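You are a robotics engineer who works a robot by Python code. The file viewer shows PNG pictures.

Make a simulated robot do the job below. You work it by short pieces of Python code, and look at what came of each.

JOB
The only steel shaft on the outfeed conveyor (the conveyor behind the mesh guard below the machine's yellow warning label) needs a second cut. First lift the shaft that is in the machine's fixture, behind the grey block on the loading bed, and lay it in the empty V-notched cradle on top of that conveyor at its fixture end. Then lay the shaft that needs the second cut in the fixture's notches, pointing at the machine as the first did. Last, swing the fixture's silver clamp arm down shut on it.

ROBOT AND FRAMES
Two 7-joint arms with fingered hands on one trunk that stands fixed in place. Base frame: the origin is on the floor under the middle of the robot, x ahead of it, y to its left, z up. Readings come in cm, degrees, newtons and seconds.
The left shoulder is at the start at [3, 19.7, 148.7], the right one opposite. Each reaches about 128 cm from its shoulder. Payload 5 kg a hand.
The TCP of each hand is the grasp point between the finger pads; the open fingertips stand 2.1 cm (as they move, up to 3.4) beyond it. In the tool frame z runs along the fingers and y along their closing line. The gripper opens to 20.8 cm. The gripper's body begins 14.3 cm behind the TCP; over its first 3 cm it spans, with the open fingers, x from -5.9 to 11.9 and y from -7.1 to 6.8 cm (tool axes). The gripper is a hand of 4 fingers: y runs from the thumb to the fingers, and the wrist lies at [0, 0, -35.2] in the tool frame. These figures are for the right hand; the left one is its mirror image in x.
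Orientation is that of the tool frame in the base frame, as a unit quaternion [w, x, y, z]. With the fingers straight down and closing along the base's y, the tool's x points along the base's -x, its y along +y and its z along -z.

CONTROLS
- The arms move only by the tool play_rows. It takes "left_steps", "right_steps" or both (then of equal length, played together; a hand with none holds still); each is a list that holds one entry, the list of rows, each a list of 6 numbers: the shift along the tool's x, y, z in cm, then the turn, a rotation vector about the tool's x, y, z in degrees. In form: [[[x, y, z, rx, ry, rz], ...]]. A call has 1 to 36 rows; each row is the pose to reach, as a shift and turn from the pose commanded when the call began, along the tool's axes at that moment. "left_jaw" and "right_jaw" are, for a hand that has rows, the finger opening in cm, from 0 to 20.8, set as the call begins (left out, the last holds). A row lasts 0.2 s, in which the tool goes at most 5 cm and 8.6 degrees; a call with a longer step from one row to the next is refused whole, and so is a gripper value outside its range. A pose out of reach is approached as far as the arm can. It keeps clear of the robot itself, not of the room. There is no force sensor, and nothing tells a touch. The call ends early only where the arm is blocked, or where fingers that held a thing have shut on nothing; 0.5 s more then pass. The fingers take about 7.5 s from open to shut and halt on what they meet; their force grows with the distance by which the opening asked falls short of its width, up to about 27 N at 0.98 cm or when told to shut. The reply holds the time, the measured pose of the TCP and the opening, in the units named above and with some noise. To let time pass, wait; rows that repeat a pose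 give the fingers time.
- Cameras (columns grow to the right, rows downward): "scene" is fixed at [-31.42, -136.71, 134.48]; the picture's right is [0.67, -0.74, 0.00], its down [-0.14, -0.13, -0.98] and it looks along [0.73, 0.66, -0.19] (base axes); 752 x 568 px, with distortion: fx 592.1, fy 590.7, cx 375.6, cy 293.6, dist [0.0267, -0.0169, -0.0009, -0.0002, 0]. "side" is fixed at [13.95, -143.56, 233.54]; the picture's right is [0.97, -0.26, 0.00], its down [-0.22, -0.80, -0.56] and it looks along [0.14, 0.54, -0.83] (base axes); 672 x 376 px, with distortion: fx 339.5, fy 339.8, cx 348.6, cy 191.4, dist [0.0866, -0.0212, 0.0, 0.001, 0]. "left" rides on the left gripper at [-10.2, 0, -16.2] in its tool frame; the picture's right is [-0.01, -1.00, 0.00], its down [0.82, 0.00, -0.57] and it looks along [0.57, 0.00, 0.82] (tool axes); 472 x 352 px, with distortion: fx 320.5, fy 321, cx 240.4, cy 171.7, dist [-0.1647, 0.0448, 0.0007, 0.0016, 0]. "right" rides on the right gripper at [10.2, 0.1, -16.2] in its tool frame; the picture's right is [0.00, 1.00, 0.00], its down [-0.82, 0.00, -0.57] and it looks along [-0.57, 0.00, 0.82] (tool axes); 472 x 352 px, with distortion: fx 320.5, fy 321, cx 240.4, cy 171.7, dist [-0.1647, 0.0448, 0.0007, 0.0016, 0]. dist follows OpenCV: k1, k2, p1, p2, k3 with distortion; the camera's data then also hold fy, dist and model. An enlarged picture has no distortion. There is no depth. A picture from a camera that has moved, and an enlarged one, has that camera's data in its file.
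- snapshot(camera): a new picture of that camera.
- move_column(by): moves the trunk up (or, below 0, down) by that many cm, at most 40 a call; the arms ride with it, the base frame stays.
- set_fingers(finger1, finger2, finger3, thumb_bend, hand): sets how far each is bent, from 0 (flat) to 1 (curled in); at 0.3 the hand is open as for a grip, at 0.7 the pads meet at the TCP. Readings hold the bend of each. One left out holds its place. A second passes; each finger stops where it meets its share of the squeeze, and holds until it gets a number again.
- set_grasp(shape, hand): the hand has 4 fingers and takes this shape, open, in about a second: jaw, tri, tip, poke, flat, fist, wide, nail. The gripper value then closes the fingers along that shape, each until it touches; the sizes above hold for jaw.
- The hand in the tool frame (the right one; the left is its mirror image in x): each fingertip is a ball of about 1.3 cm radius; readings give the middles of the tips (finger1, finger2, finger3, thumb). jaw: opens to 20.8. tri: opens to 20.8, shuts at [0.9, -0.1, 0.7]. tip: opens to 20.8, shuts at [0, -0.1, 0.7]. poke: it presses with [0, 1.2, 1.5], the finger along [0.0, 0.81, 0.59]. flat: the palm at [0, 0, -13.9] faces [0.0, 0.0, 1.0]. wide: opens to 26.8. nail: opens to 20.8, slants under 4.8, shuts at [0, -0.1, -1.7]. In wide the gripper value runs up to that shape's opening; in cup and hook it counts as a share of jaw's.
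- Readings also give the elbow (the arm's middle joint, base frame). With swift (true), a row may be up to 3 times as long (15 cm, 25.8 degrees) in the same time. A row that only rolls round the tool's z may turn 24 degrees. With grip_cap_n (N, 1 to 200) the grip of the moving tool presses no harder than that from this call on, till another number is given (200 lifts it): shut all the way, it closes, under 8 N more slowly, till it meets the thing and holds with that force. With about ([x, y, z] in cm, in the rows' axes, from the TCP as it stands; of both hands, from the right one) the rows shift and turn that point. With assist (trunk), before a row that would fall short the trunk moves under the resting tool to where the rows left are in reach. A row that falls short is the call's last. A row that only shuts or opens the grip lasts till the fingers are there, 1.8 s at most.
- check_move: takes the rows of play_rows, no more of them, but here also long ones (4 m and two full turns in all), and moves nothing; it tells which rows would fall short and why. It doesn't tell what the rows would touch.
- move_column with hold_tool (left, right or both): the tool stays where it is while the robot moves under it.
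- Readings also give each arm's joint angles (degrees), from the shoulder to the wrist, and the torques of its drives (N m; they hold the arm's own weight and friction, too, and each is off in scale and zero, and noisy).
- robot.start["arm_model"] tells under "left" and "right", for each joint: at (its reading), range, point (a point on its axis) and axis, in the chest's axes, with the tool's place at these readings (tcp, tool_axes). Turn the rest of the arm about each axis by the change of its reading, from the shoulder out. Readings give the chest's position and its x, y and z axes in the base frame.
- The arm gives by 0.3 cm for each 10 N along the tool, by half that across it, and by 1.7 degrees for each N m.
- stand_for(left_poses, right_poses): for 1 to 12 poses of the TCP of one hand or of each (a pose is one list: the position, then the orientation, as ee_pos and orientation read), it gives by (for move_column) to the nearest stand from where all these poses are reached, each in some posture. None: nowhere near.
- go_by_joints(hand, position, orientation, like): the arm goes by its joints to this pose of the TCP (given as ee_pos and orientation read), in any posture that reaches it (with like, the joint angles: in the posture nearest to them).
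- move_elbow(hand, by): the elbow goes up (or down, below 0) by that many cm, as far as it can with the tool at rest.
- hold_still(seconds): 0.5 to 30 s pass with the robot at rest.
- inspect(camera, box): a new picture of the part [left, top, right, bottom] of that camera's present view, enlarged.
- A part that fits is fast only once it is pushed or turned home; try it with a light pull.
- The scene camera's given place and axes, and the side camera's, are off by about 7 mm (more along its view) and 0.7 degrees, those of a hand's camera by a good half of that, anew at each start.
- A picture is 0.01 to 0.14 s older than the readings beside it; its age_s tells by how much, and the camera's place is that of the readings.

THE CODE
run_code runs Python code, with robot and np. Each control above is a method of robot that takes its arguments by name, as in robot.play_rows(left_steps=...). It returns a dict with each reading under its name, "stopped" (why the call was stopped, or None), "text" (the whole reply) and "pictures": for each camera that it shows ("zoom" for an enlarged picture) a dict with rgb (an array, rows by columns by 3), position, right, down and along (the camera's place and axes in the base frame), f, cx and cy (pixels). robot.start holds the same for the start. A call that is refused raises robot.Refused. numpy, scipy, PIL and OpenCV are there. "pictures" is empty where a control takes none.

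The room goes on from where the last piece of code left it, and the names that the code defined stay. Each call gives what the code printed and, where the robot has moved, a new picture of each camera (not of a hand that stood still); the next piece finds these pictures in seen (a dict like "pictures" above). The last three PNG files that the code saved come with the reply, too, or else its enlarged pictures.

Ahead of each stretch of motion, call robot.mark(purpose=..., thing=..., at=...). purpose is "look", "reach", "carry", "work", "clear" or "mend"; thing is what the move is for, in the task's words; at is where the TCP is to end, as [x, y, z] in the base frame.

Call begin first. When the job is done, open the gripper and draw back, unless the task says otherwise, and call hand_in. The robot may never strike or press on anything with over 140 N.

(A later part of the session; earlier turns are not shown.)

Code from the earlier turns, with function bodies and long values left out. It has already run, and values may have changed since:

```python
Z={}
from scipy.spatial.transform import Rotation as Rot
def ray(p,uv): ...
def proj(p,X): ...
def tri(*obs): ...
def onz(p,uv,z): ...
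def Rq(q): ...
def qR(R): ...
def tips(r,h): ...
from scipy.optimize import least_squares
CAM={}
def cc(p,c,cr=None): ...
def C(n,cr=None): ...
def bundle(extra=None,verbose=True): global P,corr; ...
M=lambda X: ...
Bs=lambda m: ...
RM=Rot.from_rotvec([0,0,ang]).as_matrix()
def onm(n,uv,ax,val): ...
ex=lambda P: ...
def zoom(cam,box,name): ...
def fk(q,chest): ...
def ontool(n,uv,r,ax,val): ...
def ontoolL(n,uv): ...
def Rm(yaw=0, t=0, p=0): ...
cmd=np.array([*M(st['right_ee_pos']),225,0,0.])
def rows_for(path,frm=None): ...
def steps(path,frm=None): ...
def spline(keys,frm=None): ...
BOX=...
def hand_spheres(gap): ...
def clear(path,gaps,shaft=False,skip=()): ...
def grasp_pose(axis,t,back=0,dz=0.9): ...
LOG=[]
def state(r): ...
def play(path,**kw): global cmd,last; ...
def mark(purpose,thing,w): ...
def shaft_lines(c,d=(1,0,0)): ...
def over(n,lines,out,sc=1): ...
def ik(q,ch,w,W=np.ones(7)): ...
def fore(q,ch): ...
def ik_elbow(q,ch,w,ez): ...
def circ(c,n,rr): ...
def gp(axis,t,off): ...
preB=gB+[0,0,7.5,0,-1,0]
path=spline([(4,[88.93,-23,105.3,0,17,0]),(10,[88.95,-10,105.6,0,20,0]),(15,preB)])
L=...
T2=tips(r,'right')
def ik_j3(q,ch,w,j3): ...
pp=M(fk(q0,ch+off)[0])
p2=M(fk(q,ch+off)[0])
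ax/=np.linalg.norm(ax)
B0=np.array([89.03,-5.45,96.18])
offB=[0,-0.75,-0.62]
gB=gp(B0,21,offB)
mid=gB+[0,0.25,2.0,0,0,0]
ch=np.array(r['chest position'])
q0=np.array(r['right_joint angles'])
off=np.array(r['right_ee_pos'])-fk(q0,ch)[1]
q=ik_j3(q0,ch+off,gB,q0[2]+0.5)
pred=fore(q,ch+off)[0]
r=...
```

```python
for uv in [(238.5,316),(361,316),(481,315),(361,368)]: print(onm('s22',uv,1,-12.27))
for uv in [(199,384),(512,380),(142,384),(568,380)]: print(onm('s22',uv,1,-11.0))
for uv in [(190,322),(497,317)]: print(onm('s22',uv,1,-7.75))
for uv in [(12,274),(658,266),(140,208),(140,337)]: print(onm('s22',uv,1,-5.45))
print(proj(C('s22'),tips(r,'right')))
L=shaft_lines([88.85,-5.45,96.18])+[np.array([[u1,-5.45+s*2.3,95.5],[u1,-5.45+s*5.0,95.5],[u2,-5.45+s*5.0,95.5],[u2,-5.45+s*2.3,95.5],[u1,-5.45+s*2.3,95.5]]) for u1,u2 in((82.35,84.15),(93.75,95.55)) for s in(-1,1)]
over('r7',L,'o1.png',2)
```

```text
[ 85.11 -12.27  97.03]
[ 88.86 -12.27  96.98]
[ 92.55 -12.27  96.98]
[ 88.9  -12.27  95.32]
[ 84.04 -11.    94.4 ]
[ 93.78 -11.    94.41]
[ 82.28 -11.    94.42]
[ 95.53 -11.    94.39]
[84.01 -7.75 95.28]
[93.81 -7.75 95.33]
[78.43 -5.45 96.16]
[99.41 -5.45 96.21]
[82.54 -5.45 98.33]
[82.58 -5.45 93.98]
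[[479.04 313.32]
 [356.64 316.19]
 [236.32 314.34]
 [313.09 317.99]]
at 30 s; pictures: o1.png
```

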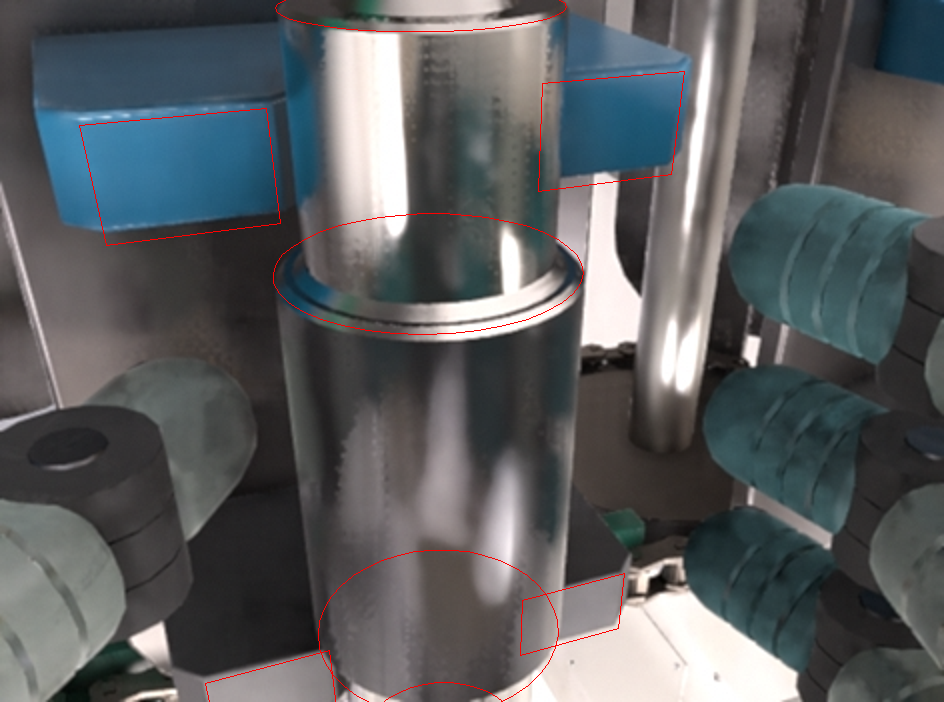

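```python
tau0=np.array(r['right_joint torques'])
w=cmd+[0.08,0,0,0,0,0]
r=play([w]*12,right_jaw=0)
r_gB=r
zoom('scene',[360,330,480,410],'s23');zoom('right',[120,20,360,240],'r8')
```

```text
stopped None t 35.7 tcp [89.   -6.5  95.51] err [-0.11 -0.13 -0.36] rot err [0.08 0.24 0.23]
gap 4.05 bend [0.66, 0.66, 0.66, 0.59] tips [[3.68, 2.27, 0.82], [-0.05, 2.3, 0.85], [-3.67, 2.29, 0.75], [0.13, -4.37, 0.52]]
tipsM [[92.69, -8.9, 95.54], [88.96, -8.95, 95.54], [85.34, -8.92, 95.64], [89.11, -2.6, 93.46]]
q [-117.0, -69.8, -126.9, 78.0, -93.3, 80.9, 149.2] tau [-18.49, 54.5, 22.23, -4.2, -0.87, 2.41, -0.04] elbow [ 62.15 -24.41 148.41] chest [0.67, -0.5, 148.52]
at 36 s; pictures: scene, right, side, s23.png, r8.png
```

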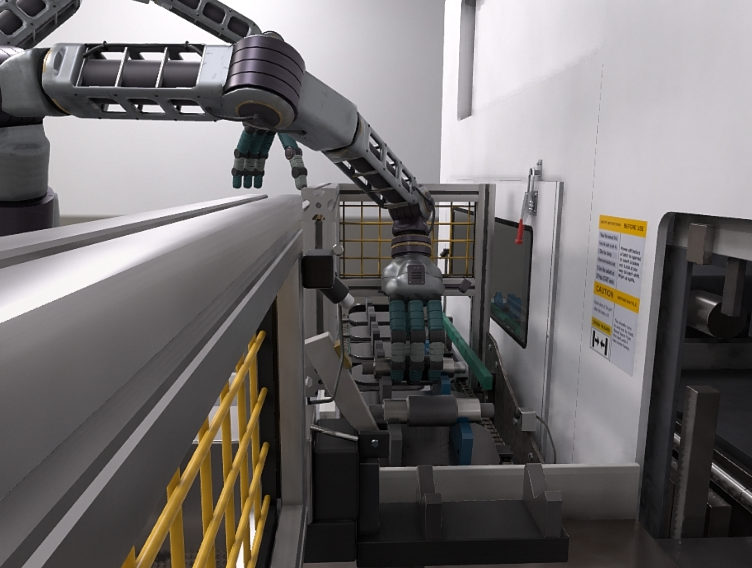

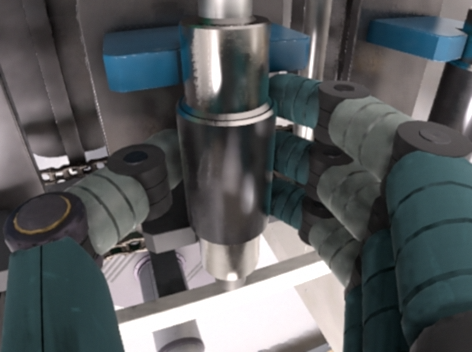

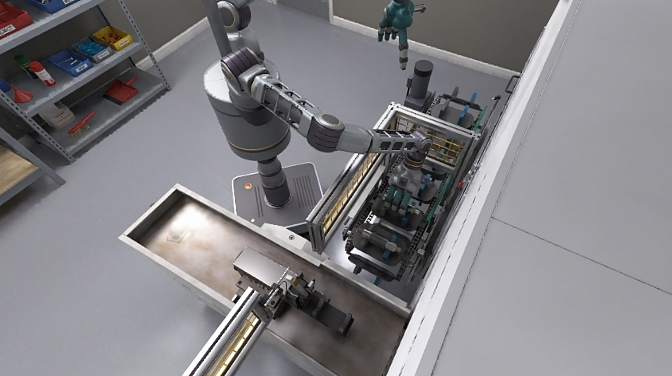

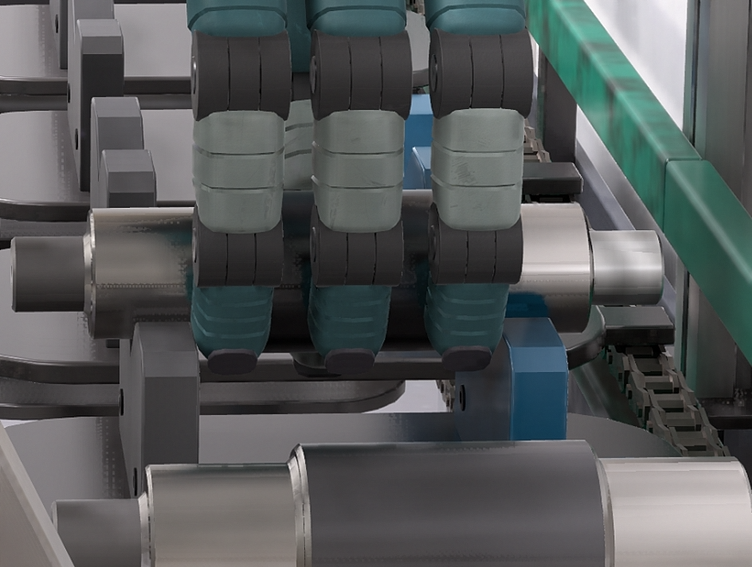

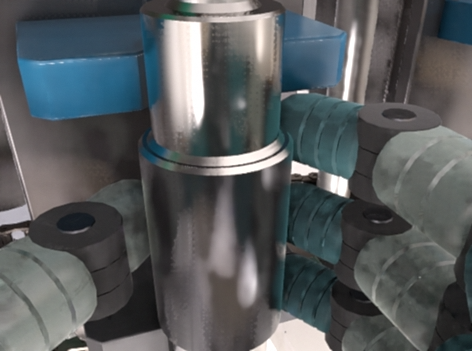

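```python
F0=np.array([89.35,-66.1,105.4])
mark('carry',"the shaft that needs the second cut, to the fixture's notches",gp(F0,18,[0,-1.1,-0.9]))
r=play(spline([(9,cmd+[-0.03,-0.1,4.5,0,0,0])]))
print(np.array(r['right_joint torques'])-tau0)
zoom('scene',[360,310,480,390],'s24');zoom('right',[120,20,360,240],'r9')
```

```text
stopped None t 38.5 tcp [ 89.    -6.63 100.29] err [-0.08 -0.16 -0.08] rot err [-0.02  0.2   0.24]
gap 3.91 bend [0.67, 0.67, 0.67, 0.59] tips [[3.69, 2.24, 0.78], [0.0, 2.2, 0.81], [-3.7, 2.21, 0.79], [-0.01, -4.52, 0.57]]
tipsM [[92.7, -8.99, 100.35], [89.01, -8.98, 100.32], [85.31, -8.99, 100.36], [88.96, -2.62, 98.14]]
q [-116.4, -66.2, -124.9, 80.5, -91.2, 83.2, 149.0] tau [-19.89, 64.11, 26.84, -7.97, -2.52, 4.1, -0.08] elbow [ 61.75 -25.32 151.27] chest [0.78, -0.4, 148.51]
[-4.86 13.27  7.11 -3.71 -1.32  2.41  0.01]
at 39 s; pictures: scene, right, side, s24.png, r9.png
```

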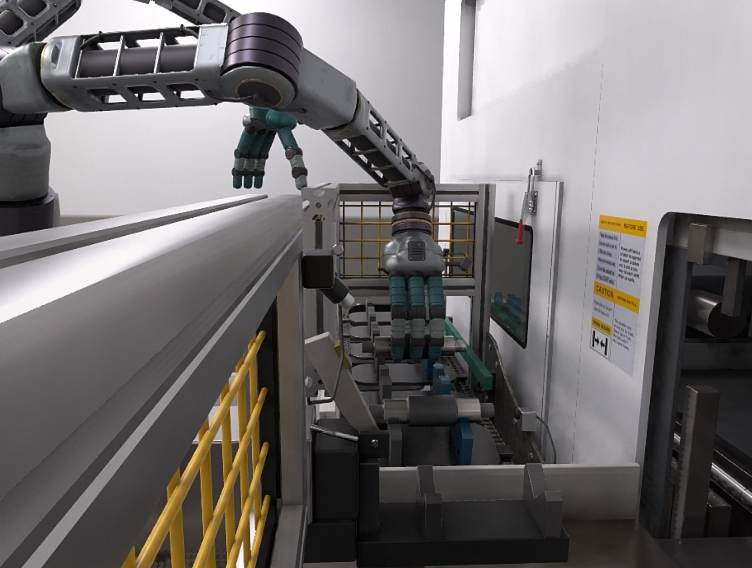

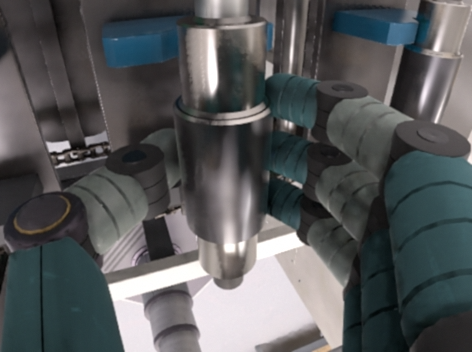

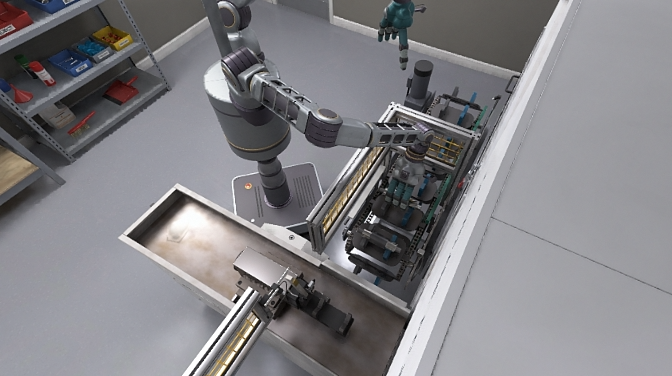

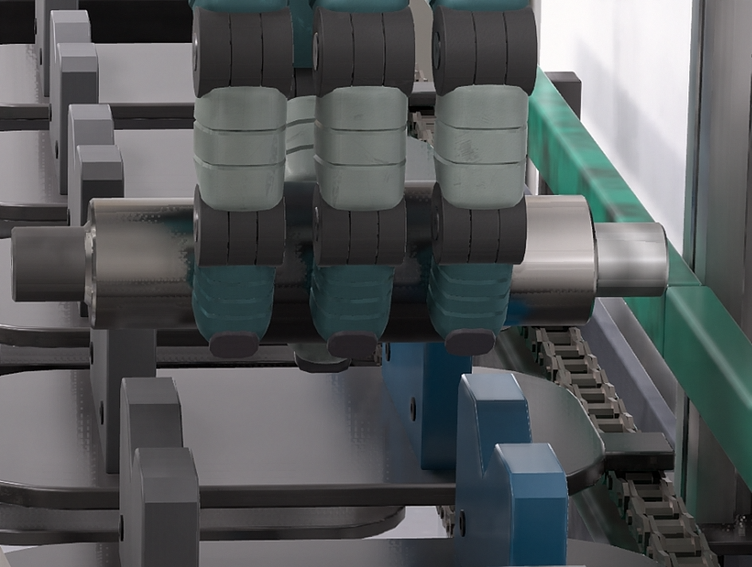

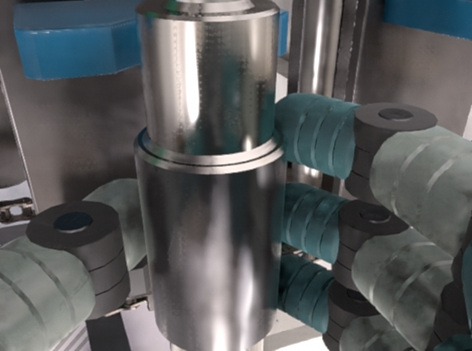

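```python
a,b=onm('s24',(11,264),1,-5.35),onm('s24',(662,259),1,-5.35);print(a,b,(a+b)/2)
Rn=RM.T@Rq(r['right_orientation']);pn=M(r['right_ee_pos']);print('in tool',Rn.T@((a+b)/2-pn))
offB=np.array([0,-1.25,-0.85])
cmd[:3]+=[-0.08,-0.14,-0.08]
upF=gp([90.3,-66.1,109.6],21,offB);print(upF)
n=28;s=np.arange(1,n+1)/n
sm=lambda x:(lambda y:y*y*(3-2*y))(np.clip(x,0,1))
path=np.array([cmd]*n)
path[:,1]=cmd[1]+(upF[1]-cmd[1])*sm((s-.04)/.96)
path[:,0]=cmd[0]+(upF[0]-cmd[0])*sm(s/.75)
path[:,2]=cmd[2]+5.0*sm(s/.27)+(upF[2]-cmd[2]-5+1.0)*sm((s-.12)/.6)-1.0*sm((s-.75)/.25)
print(path[:,:3].round(1).tolist());print(np.abs(np.diff(np.vstack([cmd,cmd,path,path[-1]])[:,:3],2,axis=0)).max(0)/.04,clear(path,4,True))
ck=robot.check_move(right_steps=[rows_for(path)])['text'];print(ck)
if ck.startswith('every row'):
    r=play(path)
    zoom('scene',[360,400,620,560],'s25');zoom('right',[120,20,360,340],'r10');zoom('side',[275,275,375,345],'d16')
```

```text
[ 78.39  -5.35 100.67] [ 99.4   -5.35 100.66] [ 88.89  -5.35 100.66]
in tool [-0.1  -1.06 -0.81]
[ 90.3  -67.57 109.25   0.    21.     0.  ]
[[89.0, -6.6, 100.5], [89.0, -6.8, 101.2], [89.1, -7.5, 102.0], [89.1, -8.6, 103.0], [89.2, -10.1, 104.1], [89.3, -11.9, 105.1], [89.3, -14.1, 105.8], [89.4, -16.5, 106.2], [89.5, -19.3, 106.6], [89.6, -22.2, 107.0], [89.7, -25.3, 107.4], [89.8, -28.5, 107.9], [89.9, -31.8, 108.3], [90.0, -35.2, 108.7], [90.0, -38.6, 109.1], [90.1, -42.0, 109.5], [90.2, -45.3, 109.8], [90.2, -48.5, 110.0], [90.3, -51.6, 110.2], [90.3, -54.6, 110.3], [90.3, -57.3, 110.3], [90.3, -59.8, 110.2], [90.3, -62.0, 110.1], [90.3, -63.9, 109.9], [90.3, -65.5, 109.6], [90.3, -66.6, 109.5], [90.3, -67.3, 109.3], [90.3, -67.6, 109.3]]
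[ 0.4  11.74  9.65] {'guard': (4.6, 5), 'far': (2.3, 0), 'near': (11.1, 27), 'rod': (10.1, 26), 'sensor': (9.2, 27), 'cable': (8.1, 27), 'wall': (6.4, 18), 'clampA': (5.9, 23), 'clampB': (0.9, 26), 'block': (7.6, 27), 'block2': (3.6, 27), 'rim': (7.1, 17)}
every row is in reach
right fingertips at the last pose, as now bent (base frame): [[17.0, -115.8, 109.3], [14.4, -113.2, 109.3], [11.8, -110.6, 109.3], [18.9, -108.8, 107.0]]
stopped None t 45.3 tcp [ 90.24 -67.64 109.29] err [-0.06 -0.07  0.04] rot err [-0.32  0.27 -0.04]
gap 3.9 bend [0.67, 0.67, 0.67, 0.59] tips [[3.69, 2.24, 0.78], [0.0, 2.2, 0.81], [-3.7, 2.21, 0.79], [-0.01, -4.52, 0.57]]
tipsM [[93.93, -70.01, 109.36], [90.24, -69.99, 109.34], [86.54, -69.99, 109.38], [90.22, -63.64, 107.12]]
q [-80.8, -59.4, -118.1, 56.5, -85.1, 70.8, 93.2] tau [-4.31, 77.99, 21.9, -17.77, -4.51, 0.15, -0.19] elbow [ 47.43 -47.66 155.57] chest [0.46, -0.89, 148.39]
at 45 s; pictures: scene, right, side, s25.png, r10.png, d16.png
```

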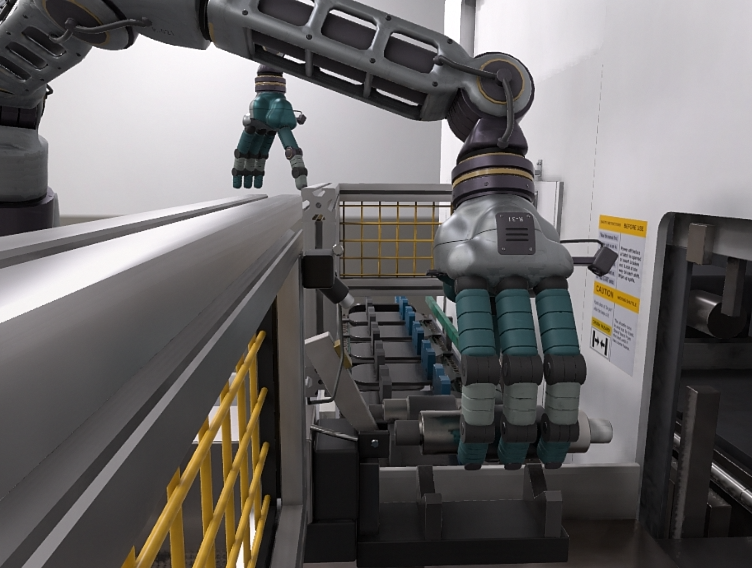

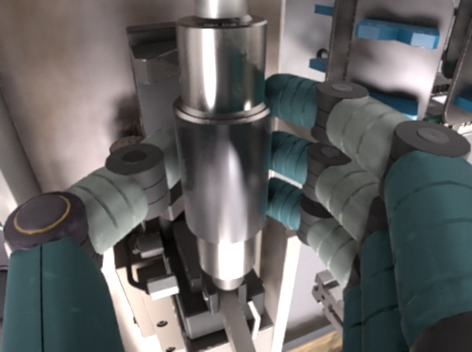

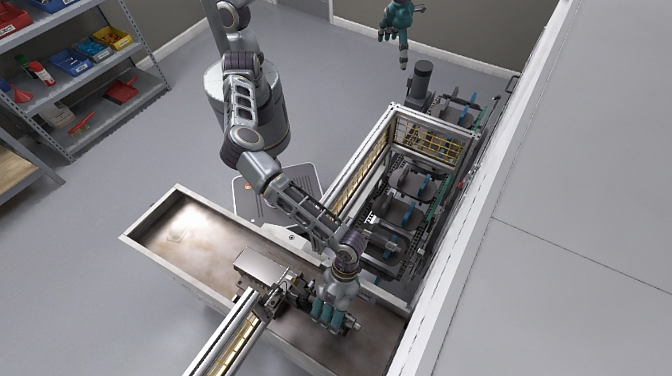

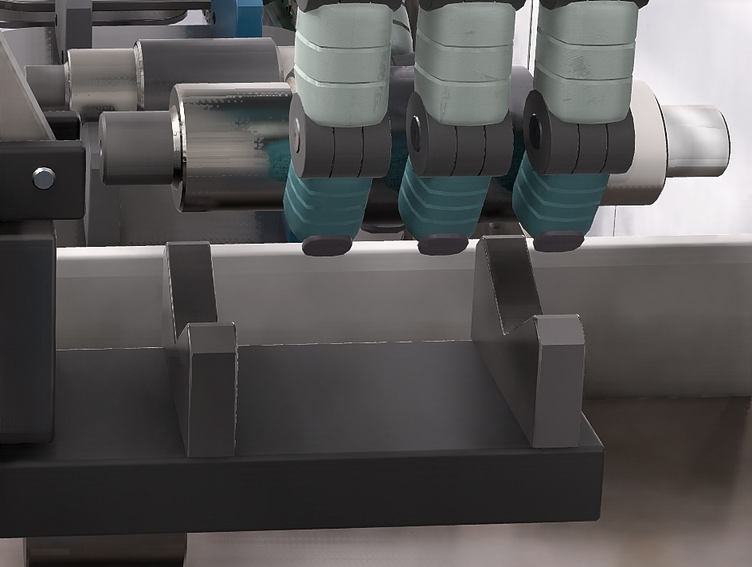

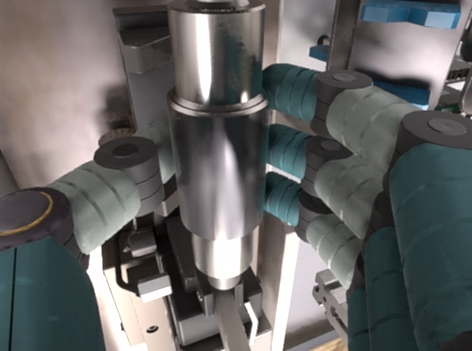

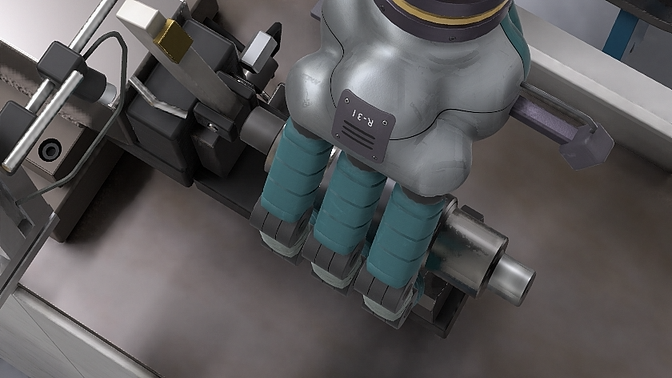

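```python
e1=tri((C('s25'),(102,148)),(C('d16'),(247,123)));e2=tri((C('s25'),(715,141)),(C('d16'),(527,288)))
print(M(e1[0]),e1[1],M(e2[0]),e2[1])
e1=tri((C('s4'),(52,218)),(C('d3'),(275,162)));e2=tri((C('s4'),(703,205)),(C('d3'),(543,321)))
print('first',M(e1[0]),e1[1],M(e2[0]),e2[1])
print('clevis',onm('s25',(84,217),1,-67.75),'post',onm('s25',(55,300),1,-67.7),onm('s25',(55,300),1,-64.4))
print('V',[onm('s25',uv,1,-69.6) for uv in[(190,353),(236,353),(540,346),(585,346),(235,455)]])
print('fing',[onm('s25',uv,1,-70.0) for uv in[(322,207),(436,205),(550,204)]])
```

```text
[ 79.69 -66.43 109.97] [0.04, 0.04] [100.65 -66.31 109.8 ] [0.02, 0.02]
first [ 78.96 -66.14 105.41] [0.01, 0.01] [ 99.82 -66.08 105.37] [0.03, 0.03]
clevis [ 79.05 -67.75 108.16] post [ 78.13 -67.7  105.2 ] [ 78.34 -64.4  103.35]
V [array([ 82.38, -69.6 , 104.31]), array([ 83.87, -69.6 , 104.27]), array([ 93.82, -69.6 , 104.28]), array([ 95.31, -69.6 , 104.24]), array([ 83.94, -69.6 , 100.62])]
fing [array([ 86.37, -70.  , 109.49]), array([ 90.01, -70.  , 109.48]), array([ 93.67, -70.  , 109.45])]
at 45 s; pictures: none, as the robot has not moved
```

```python
s0=np.array([90.17,-66.37,109.88]);c0=cmd.copy()
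path=np.array([c0+[*(np.array(p)-s0),0,0,0] for p in [(90.14,-66.33,109.5),(90.08,-66.24,108.7),(90.02,-66.15,107.8),(89.92,-66.11,107.1),(89.62,-66.11,106.65),(89.3,-66.11,106.3),(89.15,-66.11,105.95),(89.12,-66.11,105.6),(89.12,-66.11,105.35)]])
mark('carry',"the shaft that needs the second cut, into the fixture's notches",path[-1])
r=play(path)
zoom('scene',[360,400,620,560],'s26');zoom('side',[275,275,375,345],'d17')
L=shaft_lines([89.12,-66.11,105.4]);over('s26',L,'o1.png');over('d17',L,'o2.png')
```

```text
stopped None t 47.3 tcp [ 89.07 -67.24 104.73] err [-0.18  0.07  0.01] rot err [0.1  0.2  0.02]
gap 3.9 bend [0.67, 0.67, 0.67, 0.59] tips [[3.69, 2.24, 0.78], [0.0, 2.2, 0.81], [-3.7, 2.21, 0.79], [-0.01, -4.52, 0.57]]
tipsM [[92.77, -69.61, 104.79], [89.08, -69.58, 104.76], [85.38, -69.59, 104.79], [89.06, -63.22, 102.58]]
q [-80.1, -61.8, -119.2, 58.0, -86.7, 68.1, 95.2] tau [-3.53, 76.24, 21.34, -15.22, -4.15, 0.4, -0.01] elbow [ 47.42 -47.86 153.28] chest [0.47, -0.87, 148.4]
at 47 s; pictures: scene, right, side, d17.png, o1.png, o2.png
```

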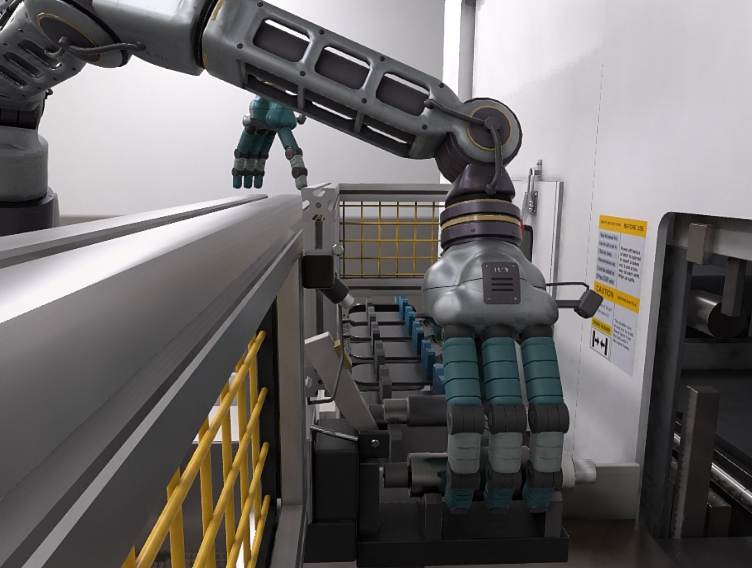

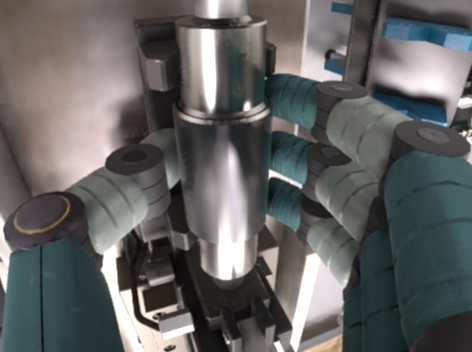

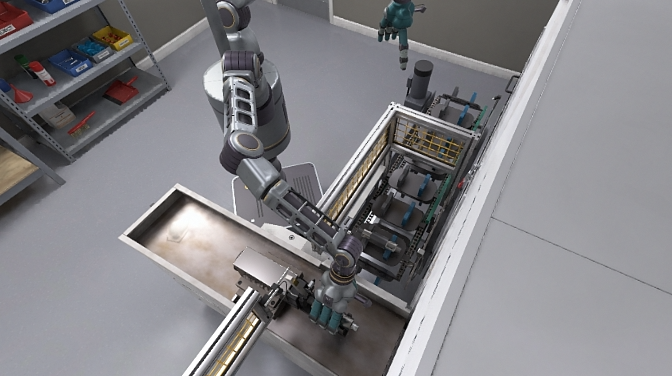

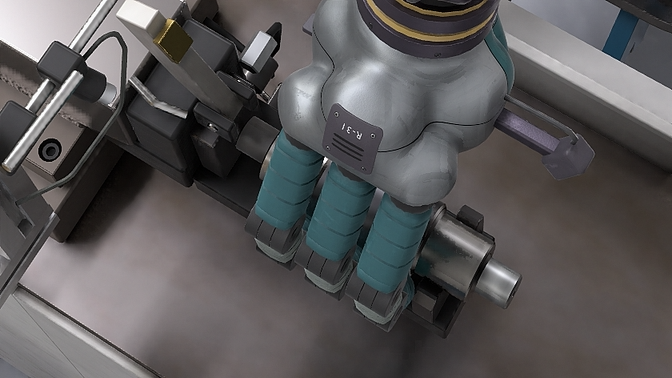

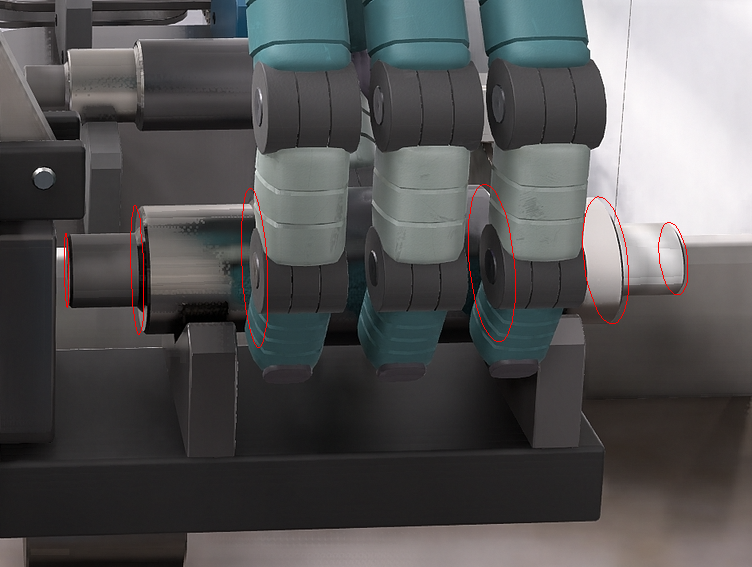

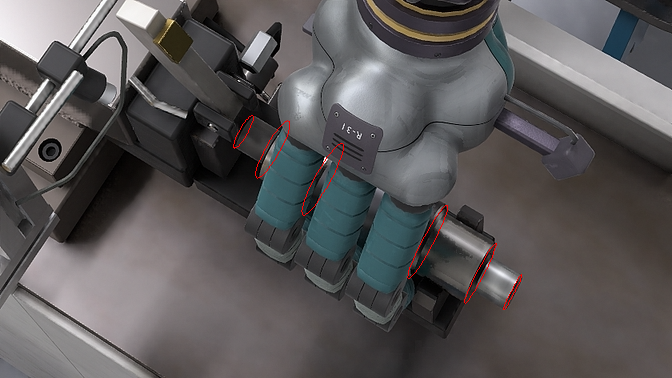

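```python
Z['rp']=LOG[0]['pictures'].get('right') if LOG[0]['pictures'] else None
for nm,uv,x in [('t1',(20,219),2.0),('t2',(112,160),1.7),('dip',(404,92),5.3),('pip',(471,141),5.4)]:
    print(nm,ontool('rB',uv,LOG[5],0,x))
H=np.array([77.7,-66.1,109.56])
for n,uv in [('s3',(268,41)),('s3',(466,427)),('s1',(58,88)),('s3',(385,428)),('s3',(173,85)),('s3',(313,62)),('s3',(363,167)),('s3',(290,90)),('s3',(339,179))]:
    X=onm(n,uv,1,-66.75)-H;a=np.radians(115);print(uv,X,round(X[0]*np.cos(a)+X[2]*np.sin(a),2),round(-X[0]*np.sin(a)+X[2]*np.cos(a),2))
print([onm('d5',uv,2,119.9) for uv in[(299,154),(319,129)]],[onm('r4',uv,2,119.86) for uv in[(281,311),(252,320)]])
print('rod end',[onm('d5',(290,63),2,z) for z in(127.5,128,128.5)],'box',onm('s8',(272,250),1,-78.9))
```

```text
t1 [ 2.   -8.81 -7.74]
t2 [ 1.7  -6.5  -3.01]
dip [ 5.3   7.41 -2.94]
pip [ 5.4   7.78 -7.55]
(268, 41) [-4.31 -0.65 10.3 ] 11.15 -0.45
(466, 427) [ 0.28 -0.65  0.84] 0.64 -0.61
(58, 88) [-6.5  -0.65  9.71] 11.54 1.79
(385, 428) [-1.63 -0.65  0.84] 1.45 1.12
(173, 85) [-6.47 -0.65  9.27] 11.14 1.95
(313, 62) [-3.29 -0.65  9.79] 10.26 -1.16
(363, 167) [-2.15 -0.65  7.28] 7.5 -1.13
(290, 90) [-3.82 -0.65  9.13] 9.89 -0.4
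(339, 179) [-2.7  -0.65  6.99] 7.48 -0.51
[array([ 73.32, -66.73, 119.9 ]), array([ 73.43, -65.32, 119.9 ])] [array([ 73.45, -66.68, 119.86]), array([ 73.45, -65.29, 119.86])]
rod end [array([ 73.16, -65.28, 127.5 ]), array([ 73.34, -65.4 , 128.  ]), array([ 73.52, -65.52, 128.5 ])] box [ 73.01 -78.9  127.71]
at 47 s; pictures: none, as the robot has not moved
```

```python
def hand_spheres(gap):
    L=[];ty=gap/2+1.3
    I=lambda a,b,c:float(np.interp(gap,[0,9.2,20.8],[a,b,c]))
    def chain(pts,rs):
        for (p,q,r) in zip(pts,pts[1:],rs):
            for s in np.linspace(0,1,6): L.append([*(np.array(p)*(1-s)+np.array(q)*s),r])
    for x in (3.7,0,-3.7):
        chain([(x,3.7,-13.8),(x,I(6,7.8,8.8),-7.5),(x,I(4,7.4,10.3),-2.6),(x,ty,.8)],[2.1,1.8,1.4])
    chain([(0,-5,-14.4),(0,I(-6,-8.8,-9.4),-7.5),(0,I(-3,-6.6,-11.5),-2.6),(0,-ty-.25,.6)],[2.5,1.9,1.35])
    for x in (-3.4,0,3.4):
        for y in (-3.8,0,3.8):
            for z in (-17,-20): L.append([x,y,z,3.7])
    for z in (-24,-28,-32,-35.2): L.append([0,0,z,5.4])
    for y in (-1.5,0,1.5): L.append([11,y,-17.5,2.3])
    L.append([-7.8,0,-17.5,1.3])
    return np.array(L)
BOX['rod']=([72.7,-78,127.3],[73.8,-65.2,128.5]);BOX['sensor']=([71.5,-79,124.8],[76.3,-71,129.7]);BOX['guard']=([69.9,-49.9,105],[74.1,18,132.9])
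def thumb_pose(X,yaw,t,p,gap): return np.array([*(np.array(X)-Rm(yaw,t,p)@[0,-gap/2-1.55,.6]),yaw,t,p])
def on_bar(th,rho,n,v=-66.1):
    a=np.radians(th);return np.array([H[0]+rho*np.cos(a)-n*np.sin(a),v,H[2]+rho*np.sin(a)+n*np.cos(a)])
def bar_dist(w,gap,th):
    Hs=hand_spheres(gap);X=Hs[:,:3]@Rm(*w[3:]).T+w[:3]-H;a=np.radians(th)
    Y=np.stack([X[:,0]*np.cos(a)+X[:,2]*np.sin(a),X[:,1],-X[:,0]*np.sin(a)+X[:,2]*np.cos(a)],1)
    d=np.linalg.norm(Y-np.clip(Y,[-1,-.7,-1.4],[11.3,.75,1.5]),axis=1)-Hs[:,3];i=d.argmin()
    return round(float(d[i]),2),Hs[i,:3].round(1).tolist()
E=[68.8,-66.25,117.4]
for gap in (9,12,15):
  for yaw in (55,65,75,85):
    for t in (25,33):
      for p in (0,8):
        w=thumb_pose(E,yaw,t,p,gap);c=clear([w,w+[0,3.5,2,0,0,0],w+[4,4,3,0,0,0],w+[3,0,1.5,0,0,0],w+[6,0,2.5,0,0,0]],gap)
        print(gap,yaw,t,p,{k:c[k][0] for k in('guard','near','rod','sensor','cable')},bar_dist(w,gap,117))
```

```text
9 55 25 0 {'guard': 0.7, 'near': 3.2, 'rod': 1.3, 'sensor': -0.9, 'cable': -1.4} (1.26, [0.0, -6.5, -2.6])
9 55 25 8 {'guard': 0.6, 'near': 3.6, 'rod': 1.3, 'sensor': 0.1, 'cable': -1.0} (0.93, [0.0, -6.5, -2.6])
9 55 33 0 {'guard': -1.6, 'near': 3.4, 'rod': 2.0, 'sensor': -1.2, 'cable': -1.4} (1.27, [0.0, -6.5, -2.6])
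9 55 33 8 {'guard': -1.7, 'near': 4.0, 'rod': 2.2, 'sensor': -0.1, 'cable': -0.9} (0.97, [0.0, -6.5, -2.6])
9 65 25 0 {'guard': 0.1, 'near': 5.1, 'rod': 1.0, 'sensor': 0.6, 'cable': 0.1} (1.29, [0.0, -6.2, -0.7])
9 65 25 8 {'guard': -0.1, 'near': 5.5, 'rod': 0.9, 'sensor': 1.9, 'cable': 0.5} (0.96, [0.0, -6.5, -2.6])
9 65 33 0 {'guard': -2.2, 'near': 5.3, 'rod': 2.0, 'sensor': 0.9, 'cable': 0.1} (1.3, [0.0, -6.5, -2.6])
9 65 33 8 {'guard': -2.2, 'near': 5.8, 'rod': 1.9, 'sensor': 2.0, 'cable': 0.6} (1.0, [0.0, -6.5, -2.6])
9 75 25 0 {'guard': -0.5, 'near': 7.0, 'rod': 0.6, 'sensor': 2.5, 'cable': 1.4} (1.3, [0.0, -6.2, -0.7])
9 75 25 8 {'guard': -0.6, 'near': 7.2, 'rod': 0.5, 'sensor': 3.7, 'cable': 1.7} (0.98, [0.0, -6.5, -2.6])
9 75 33 0 {'guard': -2.7, 'near': 7.2, 'rod': 1.6, 'sensor': 2.8, 'cable': 1.4} (1.31, [0.0, -6.2, -0.7])
9 75 33 8 {'guard': -2.7, 'near': 7.5, 'rod': 1.5, 'sensor': 4.0, 'cable': 1.8} (1.01, [0.0, -6.5, -2.6])
9 85 25 0 {'guard': -2.1, 'near': 8.8, 'rod': 0.2, 'sensor': 4.4, 'cable': 1.9} (1.3, [0.0, -6.2, -0.7])
9 85 25 8 {'guard': -1.1, 'near': 8.9, 'rod': 0.1, 'sensor': 4.6, 'cable': 1.9} (0.99, [0.0, -6.5, -2.6])
9 85 33 0 {'guard': -3.1, 'near': 8.9, 'rod': 1.2, 'sensor': 4.6, 'cable': 1.9} (1.32, [0.0, -6.2, -0.7])
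9 85 33 8 {'guard': -3.1, 'near': 8.9, 'rod': 1.1, 'sensor': 5.0, 'cable': 1.9} (1.01, [0.0, -6.5, -2.6])
12 55 25 0 {'guard': 1.6, 'near': 5.4, 'rod': 0.6, 'sensor': 0.5, 'cable': 0.7} (1.08, [0.0, -7.8, -2.6])
12 55 25 8 {'guard': 1.6, 'near': 6.0, 'rod': 0.7, 'sensor': 1.3, 'cable': 1.5} (0.74, [0.0, -7.8, -2.6])
12 55 33 0 {'guard': -0.8, 'near': 5.5, 'rod': 1.7, 'sensor': 0.9, 'cable': 0.9} (1.09, [0.0, -7.8, -2.6])
12 55 33 8 {'guard': -0.5, 'near': 6.2, 'rod': 1.7, 'sensor': 2.0, 'cable': 1.7} (0.77, [0.0, -7.8, -2.6])
12 65 25 0 {'guard': 0.7, 'near': 7.4, 'rod': 0.4, 'sensor': 1.7, 'cable': 1.7} (1.1, [0.0, -7.8, -2.6])
12 65 25 8 {'guard': 0.8, 'near': 7.8, 'rod': 0.5, 'sensor': 2.9, 'cable': 1.9} (0.76, [0.0, -7.8, -2.6])
12 65 33 0 {'guard': -1.6, 'near': 7.5, 'rod': 1.5, 'sensor': 2.6, 'cable': 1.9} (1.1, [0.0, -7.8, -2.6])
12 65 33 8 {'guard': -1.2, 'near': 8.1, 'rod': 1.5, 'sensor': 3.9, 'cable': 1.9} (0.79, [0.0, -7.8, -2.6])
12 75 25 0 {'guard': -0.1, 'near': 8.9, 'rod': 0.2, 'sensor': 3.4, 'cable': 1.9} (1.11, [0.0, -7.8, -2.6])
12 75 25 8 {'guard': -0.1, 'near': 8.9, 'rod': 0.3, 'sensor': 4.6, 'cable': 1.9} (0.77, [0.0, -7.8, -2.6])
12 75 33 0 {'guard': -2.4, 'near': 8.9, 'rod': 1.3, 'sensor': 4.6, 'cable': 1.9} (1.11, [0.0, -7.8, -2.6])
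12 75 33 8 {'guard': -2.0, 'near': 8.9, 'rod': 1.3, 'sensor': 5.0, 'cable': 1.9} (0.79, [0.0, -7.8, -2.6])
12 85 25 0 {'guard': -0.8, 'near': 8.9, 'rod': -0.0, 'sensor': 4.5, 'cable': 1.9} (1.12, [0.0, -7.8, -2.6])
12 85 25 8 {'guard': -0.9, 'near': 8.9, 'rod': 0.1, 'sensor': 4.5, 'cable': 1.9} (0.77, [0.0, -7.8, -2.6])
12 85 33 0 {'guard': -3.0, 'near': 8.9, 'rod': 1.0, 'sensor': 5.0, 'cable': 1.9} (1.12, [0.0, -7.8, -2.6])
12 85 33 8 {'guard': -2.8, 'near': 8.9, 'rod': 1.1, 'sensor': 5.0, 'cable': 1.9} (0.8, [0.0, -7.8, -2.6])
15 55 25 0 {'guard': 2.5, 'near': 6.2, 'rod': 0.1, 'sensor': 1.8, 'cable': 1.9} (0.92, [0.0, -9.0, -2.6])
15 55 25 8 {'guard': 2.9, 'near': 7.9, 'rod': 0.1, 'sensor': 2.6, 'cable': 1.9} (0.57, [0.0, -9.0, -2.6])
15 55 33 0 {'guard': 0.1, 'near': 7.4, 'rod': 1.1, 'sensor': 2.3, 'cable': 1.9} (0.91, [0.0, -9.0, -2.6])
15 55 33 8 {'guard': 0.9, 'near': 8.8, 'rod': 1.3, 'sensor': 3.2, 'cable': 1.9} (0.59, [0.0, -9.0, -2.6])
15 65 25 0 {'guard': 1.5, 'near': 8.4, 'rod': 0.1, 'sensor': 2.9, 'cable': 1.9} (0.92, [0.0, -9.0, -2.6])
15 65 25 8 {'guard': 1.9, 'near': 8.9, 'rod': 0.1, 'sensor': 4.0, 'cable': 1.9} (0.57, [0.0, -9.0, -2.6])
15 65 33 0 {'guard': -0.9, 'near': 8.9, 'rod': 1.1, 'sensor': 3.7, 'cable': 1.9} (0.91, [0.0, -9.0, -2.6])
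15 65 33 8 {'guard': 0.1, 'near': 8.9, 'rod': 1.3, 'sensor': 4.9, 'cable': 1.9} (0.59, [0.0, -9.0, -2.6])
15 75 25 0 {'guard': 0.4, 'near': 8.9, 'rod': 0.1, 'sensor': 4.5, 'cable': 1.9} (0.92, [0.0, -9.0, -2.6])
15 75 25 8 {'guard': 0.9, 'near': 8.9, 'rod': 0.1, 'sensor': 4.5, 'cable': 1.9} (0.57, [0.0, -9.0, -2.6])
15 75 33 0 {'guard': -1.9, 'near': 8.9, 'rod': 1.1, 'sensor': 5.0, 'cable': 1.9} (0.91, [0.0, -9.0, -2.6])
15 75 33 8 {'guard': -0.7, 'near': 8.9, 'rod': 1.3, 'sensor': 5.0, 'cable': 1.9} (0.59, [0.0, -9.0, -2.6])
15 85 25 0 {'guard': -0.7, 'near': 8.9, 'rod': 0.1, 'sensor': 4.5, 'cable': 1.9} (0.92, [0.0, -9.0, -2.6])
15 85 25 8 {'guard': -0.1, 'near': 8.9, 'rod': 0.1, 'sensor': 4.5, 'cable': 1.9} (0.57, [0.0, -9.0, -2.6])
15 85 33 0 {'guard': -2.9, 'near': 8.9, 'rod': 1.0, 'sensor': 5.0, 'cable': 1.9} (0.91, [0.0, -9.0, -2.6])
15 85 33 8 {'guard': -1.5, 'near': 8.9, 'rod': 1.3, 'sensor': 5.0, 'cable': 1.9} (0.59, [0.0, -9.0, -2.6])
at 47 s; pictures: none, as the robot has not moved
```

```python
def hand_spheres(gap):
    L=[];ty=gap/2+1.3
    I=lambda a,b,c:float(np.interp(gap,[0,9.2,20.8],[a,b,c]))
    def chain(pts,rs):
        for (p,q,r) in zip(pts,pts[1:],rs):
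            for s in np.linspace(0,1,6): L.append([*(np.array(p)*(1-s)+np.array(q)*s),r])
    for x in (3.7,0,-3.7):
        chain([(x,3.7,-13.8),(x,I(6,7.8,8.8),-7.5),(x,I(4,7.4,10.3),-2.6),(x,ty,.8)],[2.1,1.8,1.4])
    chain([(0,-5,-14.4),(0,I(-6,-8.8,-9.4),-7.5),(0,I(-3,-6.6,-11.5),-2.6),(0,-ty-.25,.6)],[2.0,1.9,1.35])
    for x in(-.7,.7): L.append([x,I(-6,-8.8,-9.4),-7.5,2.0])
    for x in (-3.4,0,3.4):
        for y in (-3.8,0,3.8):
            for z in (-17,-20): L.append([x,y,z,3.7])
    for z in (-24,-28,-32,-35.2): L.append([0,0,z,5.4])
    for y in (-1.5,0,1.5): L.append([11,y,-17.5,2.3])
    L.append([-7.8,0,-17.5,1.3])
    return np.array(L)
E=np.array([69.0,-66.0,117.4])
Xs=[E,E+[.3,1.5,2.5],E+[1.5,2.7,4.3],E+[3,2.7,4.5],E+[4.5,2.7,4.5],E+[7,2.7,4.3]]+[on_bar(th,10,2.8,-66.0) for th in(117,110,103,96,89,82,75)]
res=[]
for gap in (12,15,18,20.8):
  for yaw in (45,55,65,75):
    for t in (27,31,35,39):
      for p in (0,8,16):
        ws=[thumb_pose(X,yaw,t,p,gap) for X in Xs];c=clear(ws,gap);d={k:c[k] for k in('guard','near','rod','sensor','cable')}
        res.append((min(v[0] for v in d.values()),gap,yaw,t,p,d,min(bar_dist(w,gap,117)[0] for w in ws[:6])))
for g in (12,15,18,20.8):
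    for x in sorted([a for a in res if a[1]==g],key=lambda a:-a[0])[:6]: print(x)
```

```text
(1.8, 12, 55, 31, 16, {'guard': (2.6, 1), 'near': (6.9, 0), 'rod': (1.8, 9), 'sensor': (3.3, 1), 'cable': (2.1, 9)}, 0.38)
(1.7, 12, 55, 31, 8, {'guard': (1.8, 0), 'near': (6.4, 0), 'rod': (1.7, 9), 'sensor': (2.1, 0), 'cable': (1.8, 0)}, 0.69)
(1.6, 12, 55, 35, 16, {'guard': (1.6, 1), 'near': (7.1, 0), 'rod': (2.3, 9), 'sensor': (3.3, 1), 'cable': (2.1, 9)}, 0.45)
(1.5, 12, 65, 31, 16, {'guard': (1.9, 1), 'near': (8.6, 0), 'rod': (1.5, 9), 'sensor': (5.2, 11), 'cable': (2.1, 9)}, 0.39)
(1.2, 12, 55, 27, 8, {'guard': (3.0, 1), 'near': (6.3, 0), 'rod': (1.2, 10), 'sensor': (1.7, 0), 'cable': (1.7, 0)}, 0.66)
(1.2, 12, 55, 27, 16, {'guard': (3.7, 1), 'near': (6.7, 0), 'rod': (1.2, 9), 'sensor': (3.1, 0), 'cable': (2.1, 0)}, 0.33)
(2.1, 15, 45, 39, 16, {'guard': (2.8, 1), 'near': (7.8, 0), 'rod': (2.5, 9), 'sensor': (3.6, 0), 'cable': (2.1, 9)}, 0.33)
(2.1, 15, 55, 39, 16, {'guard': (2.3, 1), 'near': (9.2, 8), 'rod': (2.4, 8), 'sensor': (5.5, 0), 'cable': (2.1, 9)}, 0.33)
(1.9, 15, 45, 35, 16, {'guard': (3.7, 1), 'near': (7.6, 0), 'rod': (1.9, 8), 'sensor': (3.3, 0), 'cable': (2.1, 9)}, 0.25)
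(1.9, 15, 55, 35, 16, {'guard': (3.1, 1), 'near': (9.2, 8), 'rod': (1.9, 8), 'sensor': (5.0, 0), 'cable': (2.1, 9)}, 0.25)
(1.8, 15, 65, 35, 16, {'guard': (2.4, 1), 'near': (9.2, 8), 'rod': (1.8, 8), 'sensor': (5.4, 11), 'cable': (2.1, 9)}, 0.25)
(1.8, 15, 65, 39, 16, {'guard': (1.8, 1), 'near': (9.2, 8), 'rod': (2.4, 8), 'sensor': (5.6, 11), 'cable': (2.1, 9)}, 0.33)
(2.1, 18, 55, 39, 16, {'guard': (3.8, 1), 'near': (9.2, 8), 'rod': (2.1, 8), 'sensor': (5.5, 10), 'cable': (2.1, 9)}, 0.14)
(2.1, 18, 65, 39, 16, {'guard': (3.3, 1), 'near': (9.2, 8), 'rod': (2.3, 8), 'sensor': (5.6, 11), 'cable': (2.1, 9)}, 0.13)
(2.1, 18, 75, 35, 16, {'guard': (3.2, 1), 'near': (9.2, 8), 'rod': (2.1, 8), 'sensor': (5.4, 11), 'cable': (2.1, 9)}, 0.06)
(2.1, 18, 75, 39, 16, {'guard': (2.6, 1), 'near': (9.2, 8), 'rod': (2.6, 8), 'sensor': (5.6, 11), 'cable': (2.1, 9)}, 0.14)
(1.9, 18, 45, 39, 16, {'guard': (4.3, 1), 'near': (9.2, 8), 'rod': (1.9, 8), 'sensor': (4.8, 0), 'cable': (2.1, 9)}, 0.15)
(1.9, 18, 65, 35, 16, {'guard': (3.9, 1), 'near': (9.2, 8), 'rod': (1.9, 8), 'sensor': (5.3, 11), 'cable': (2.1, 9)}, 0.06)
(2.1, 20.8, 65, 39, 16, {'guard': (4.7, 1), 'near': (9.2, 8), 'rod': (2.4, 7), 'sensor': (5.5, 10), 'cable': (2.1, 9)}, -0.04)
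(2.1, 20.8, 75, 35, 16, {'guard': (4.5, 1), 'near': (9.2, 8), 'rod': (2.3, 1), 'sensor': (5.4, 11), 'cable': (2.1, 9)}, -0.12)
(2.1, 20.8, 75, 39, 8, {'guard': (2.4, 0), 'near': (9.2, 8), 'rod': (2.3, 7), 'sensor': (5.5, 11), 'cable': (2.1, 9)}, 0.24)
(2.1, 20.8, 75, 39, 16, {'guard': (3.9, 1), 'near': (9.2, 8), 'rod': (2.9, 0), 'sensor': (5.6, 11), 'cable': (2.1, 9)}, -0.03)
(2.0, 20.8, 55, 39, 16, {'guard': (5.2, 1), 'near': (9.2, 8), 'rod': (2.0, 7), 'sensor': (5.4, 10), 'cable': (2.1, 9)}, -0.03)
(2.0, 20.8, 65, 35, 16, {'guard': (5.3, 1), 'near': (9.2, 8), 'rod': (2.0, 7), 'sensor': (5.3, 10), 'cable': (2.1, 9)}, -0.12)
at 47 s; pictures: none, as the robot has not moved
```

```python
mark('clear',"the shaft that needs the second cut, now in the fixture's notches",cmd+[0,2.3,4.5,0,0,0])
r=play([cmd+[0,0,0,0,0,0]],right_jaw=8.0)
zoom('scene',[360,400,620,560],'s27');over('s27',shaft_lines([89.12,-66.11,105.4]),'o1.png')
```

```text
stopped None t 49.8 tcp [ 89.02 -67.24 104.77] err [-0.23  0.07  0.05] rot err [ 0.05  0.3  -0.  ]
gap 8.04 bend [0.55, 0.55, 0.55, 0.54] tips [[3.68, 5.21, 0.81], [0.03, 5.31, 0.86], [-3.73, 5.17, 0.79], [-0.05, -5.59, 0.57]]
tipsM [[92.7, -72.39, 105.86], [89.05, -72.51, 105.86], [85.29, -72.35, 105.9], [88.95, -62.22, 102.24]]
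q [-80.4, -62.2, -119.3, 57.1, -86.6, 68.2, 94.6] tau [-2.82, 57.1, 15.76, -10.73, -2.0, -0.02, -0.08] elbow [ 47.33 -47.96 152.76] chest [0.45, -0.48, 148.47]
at 50 s; pictures: scene, right, side, s27.png, o1.png
```

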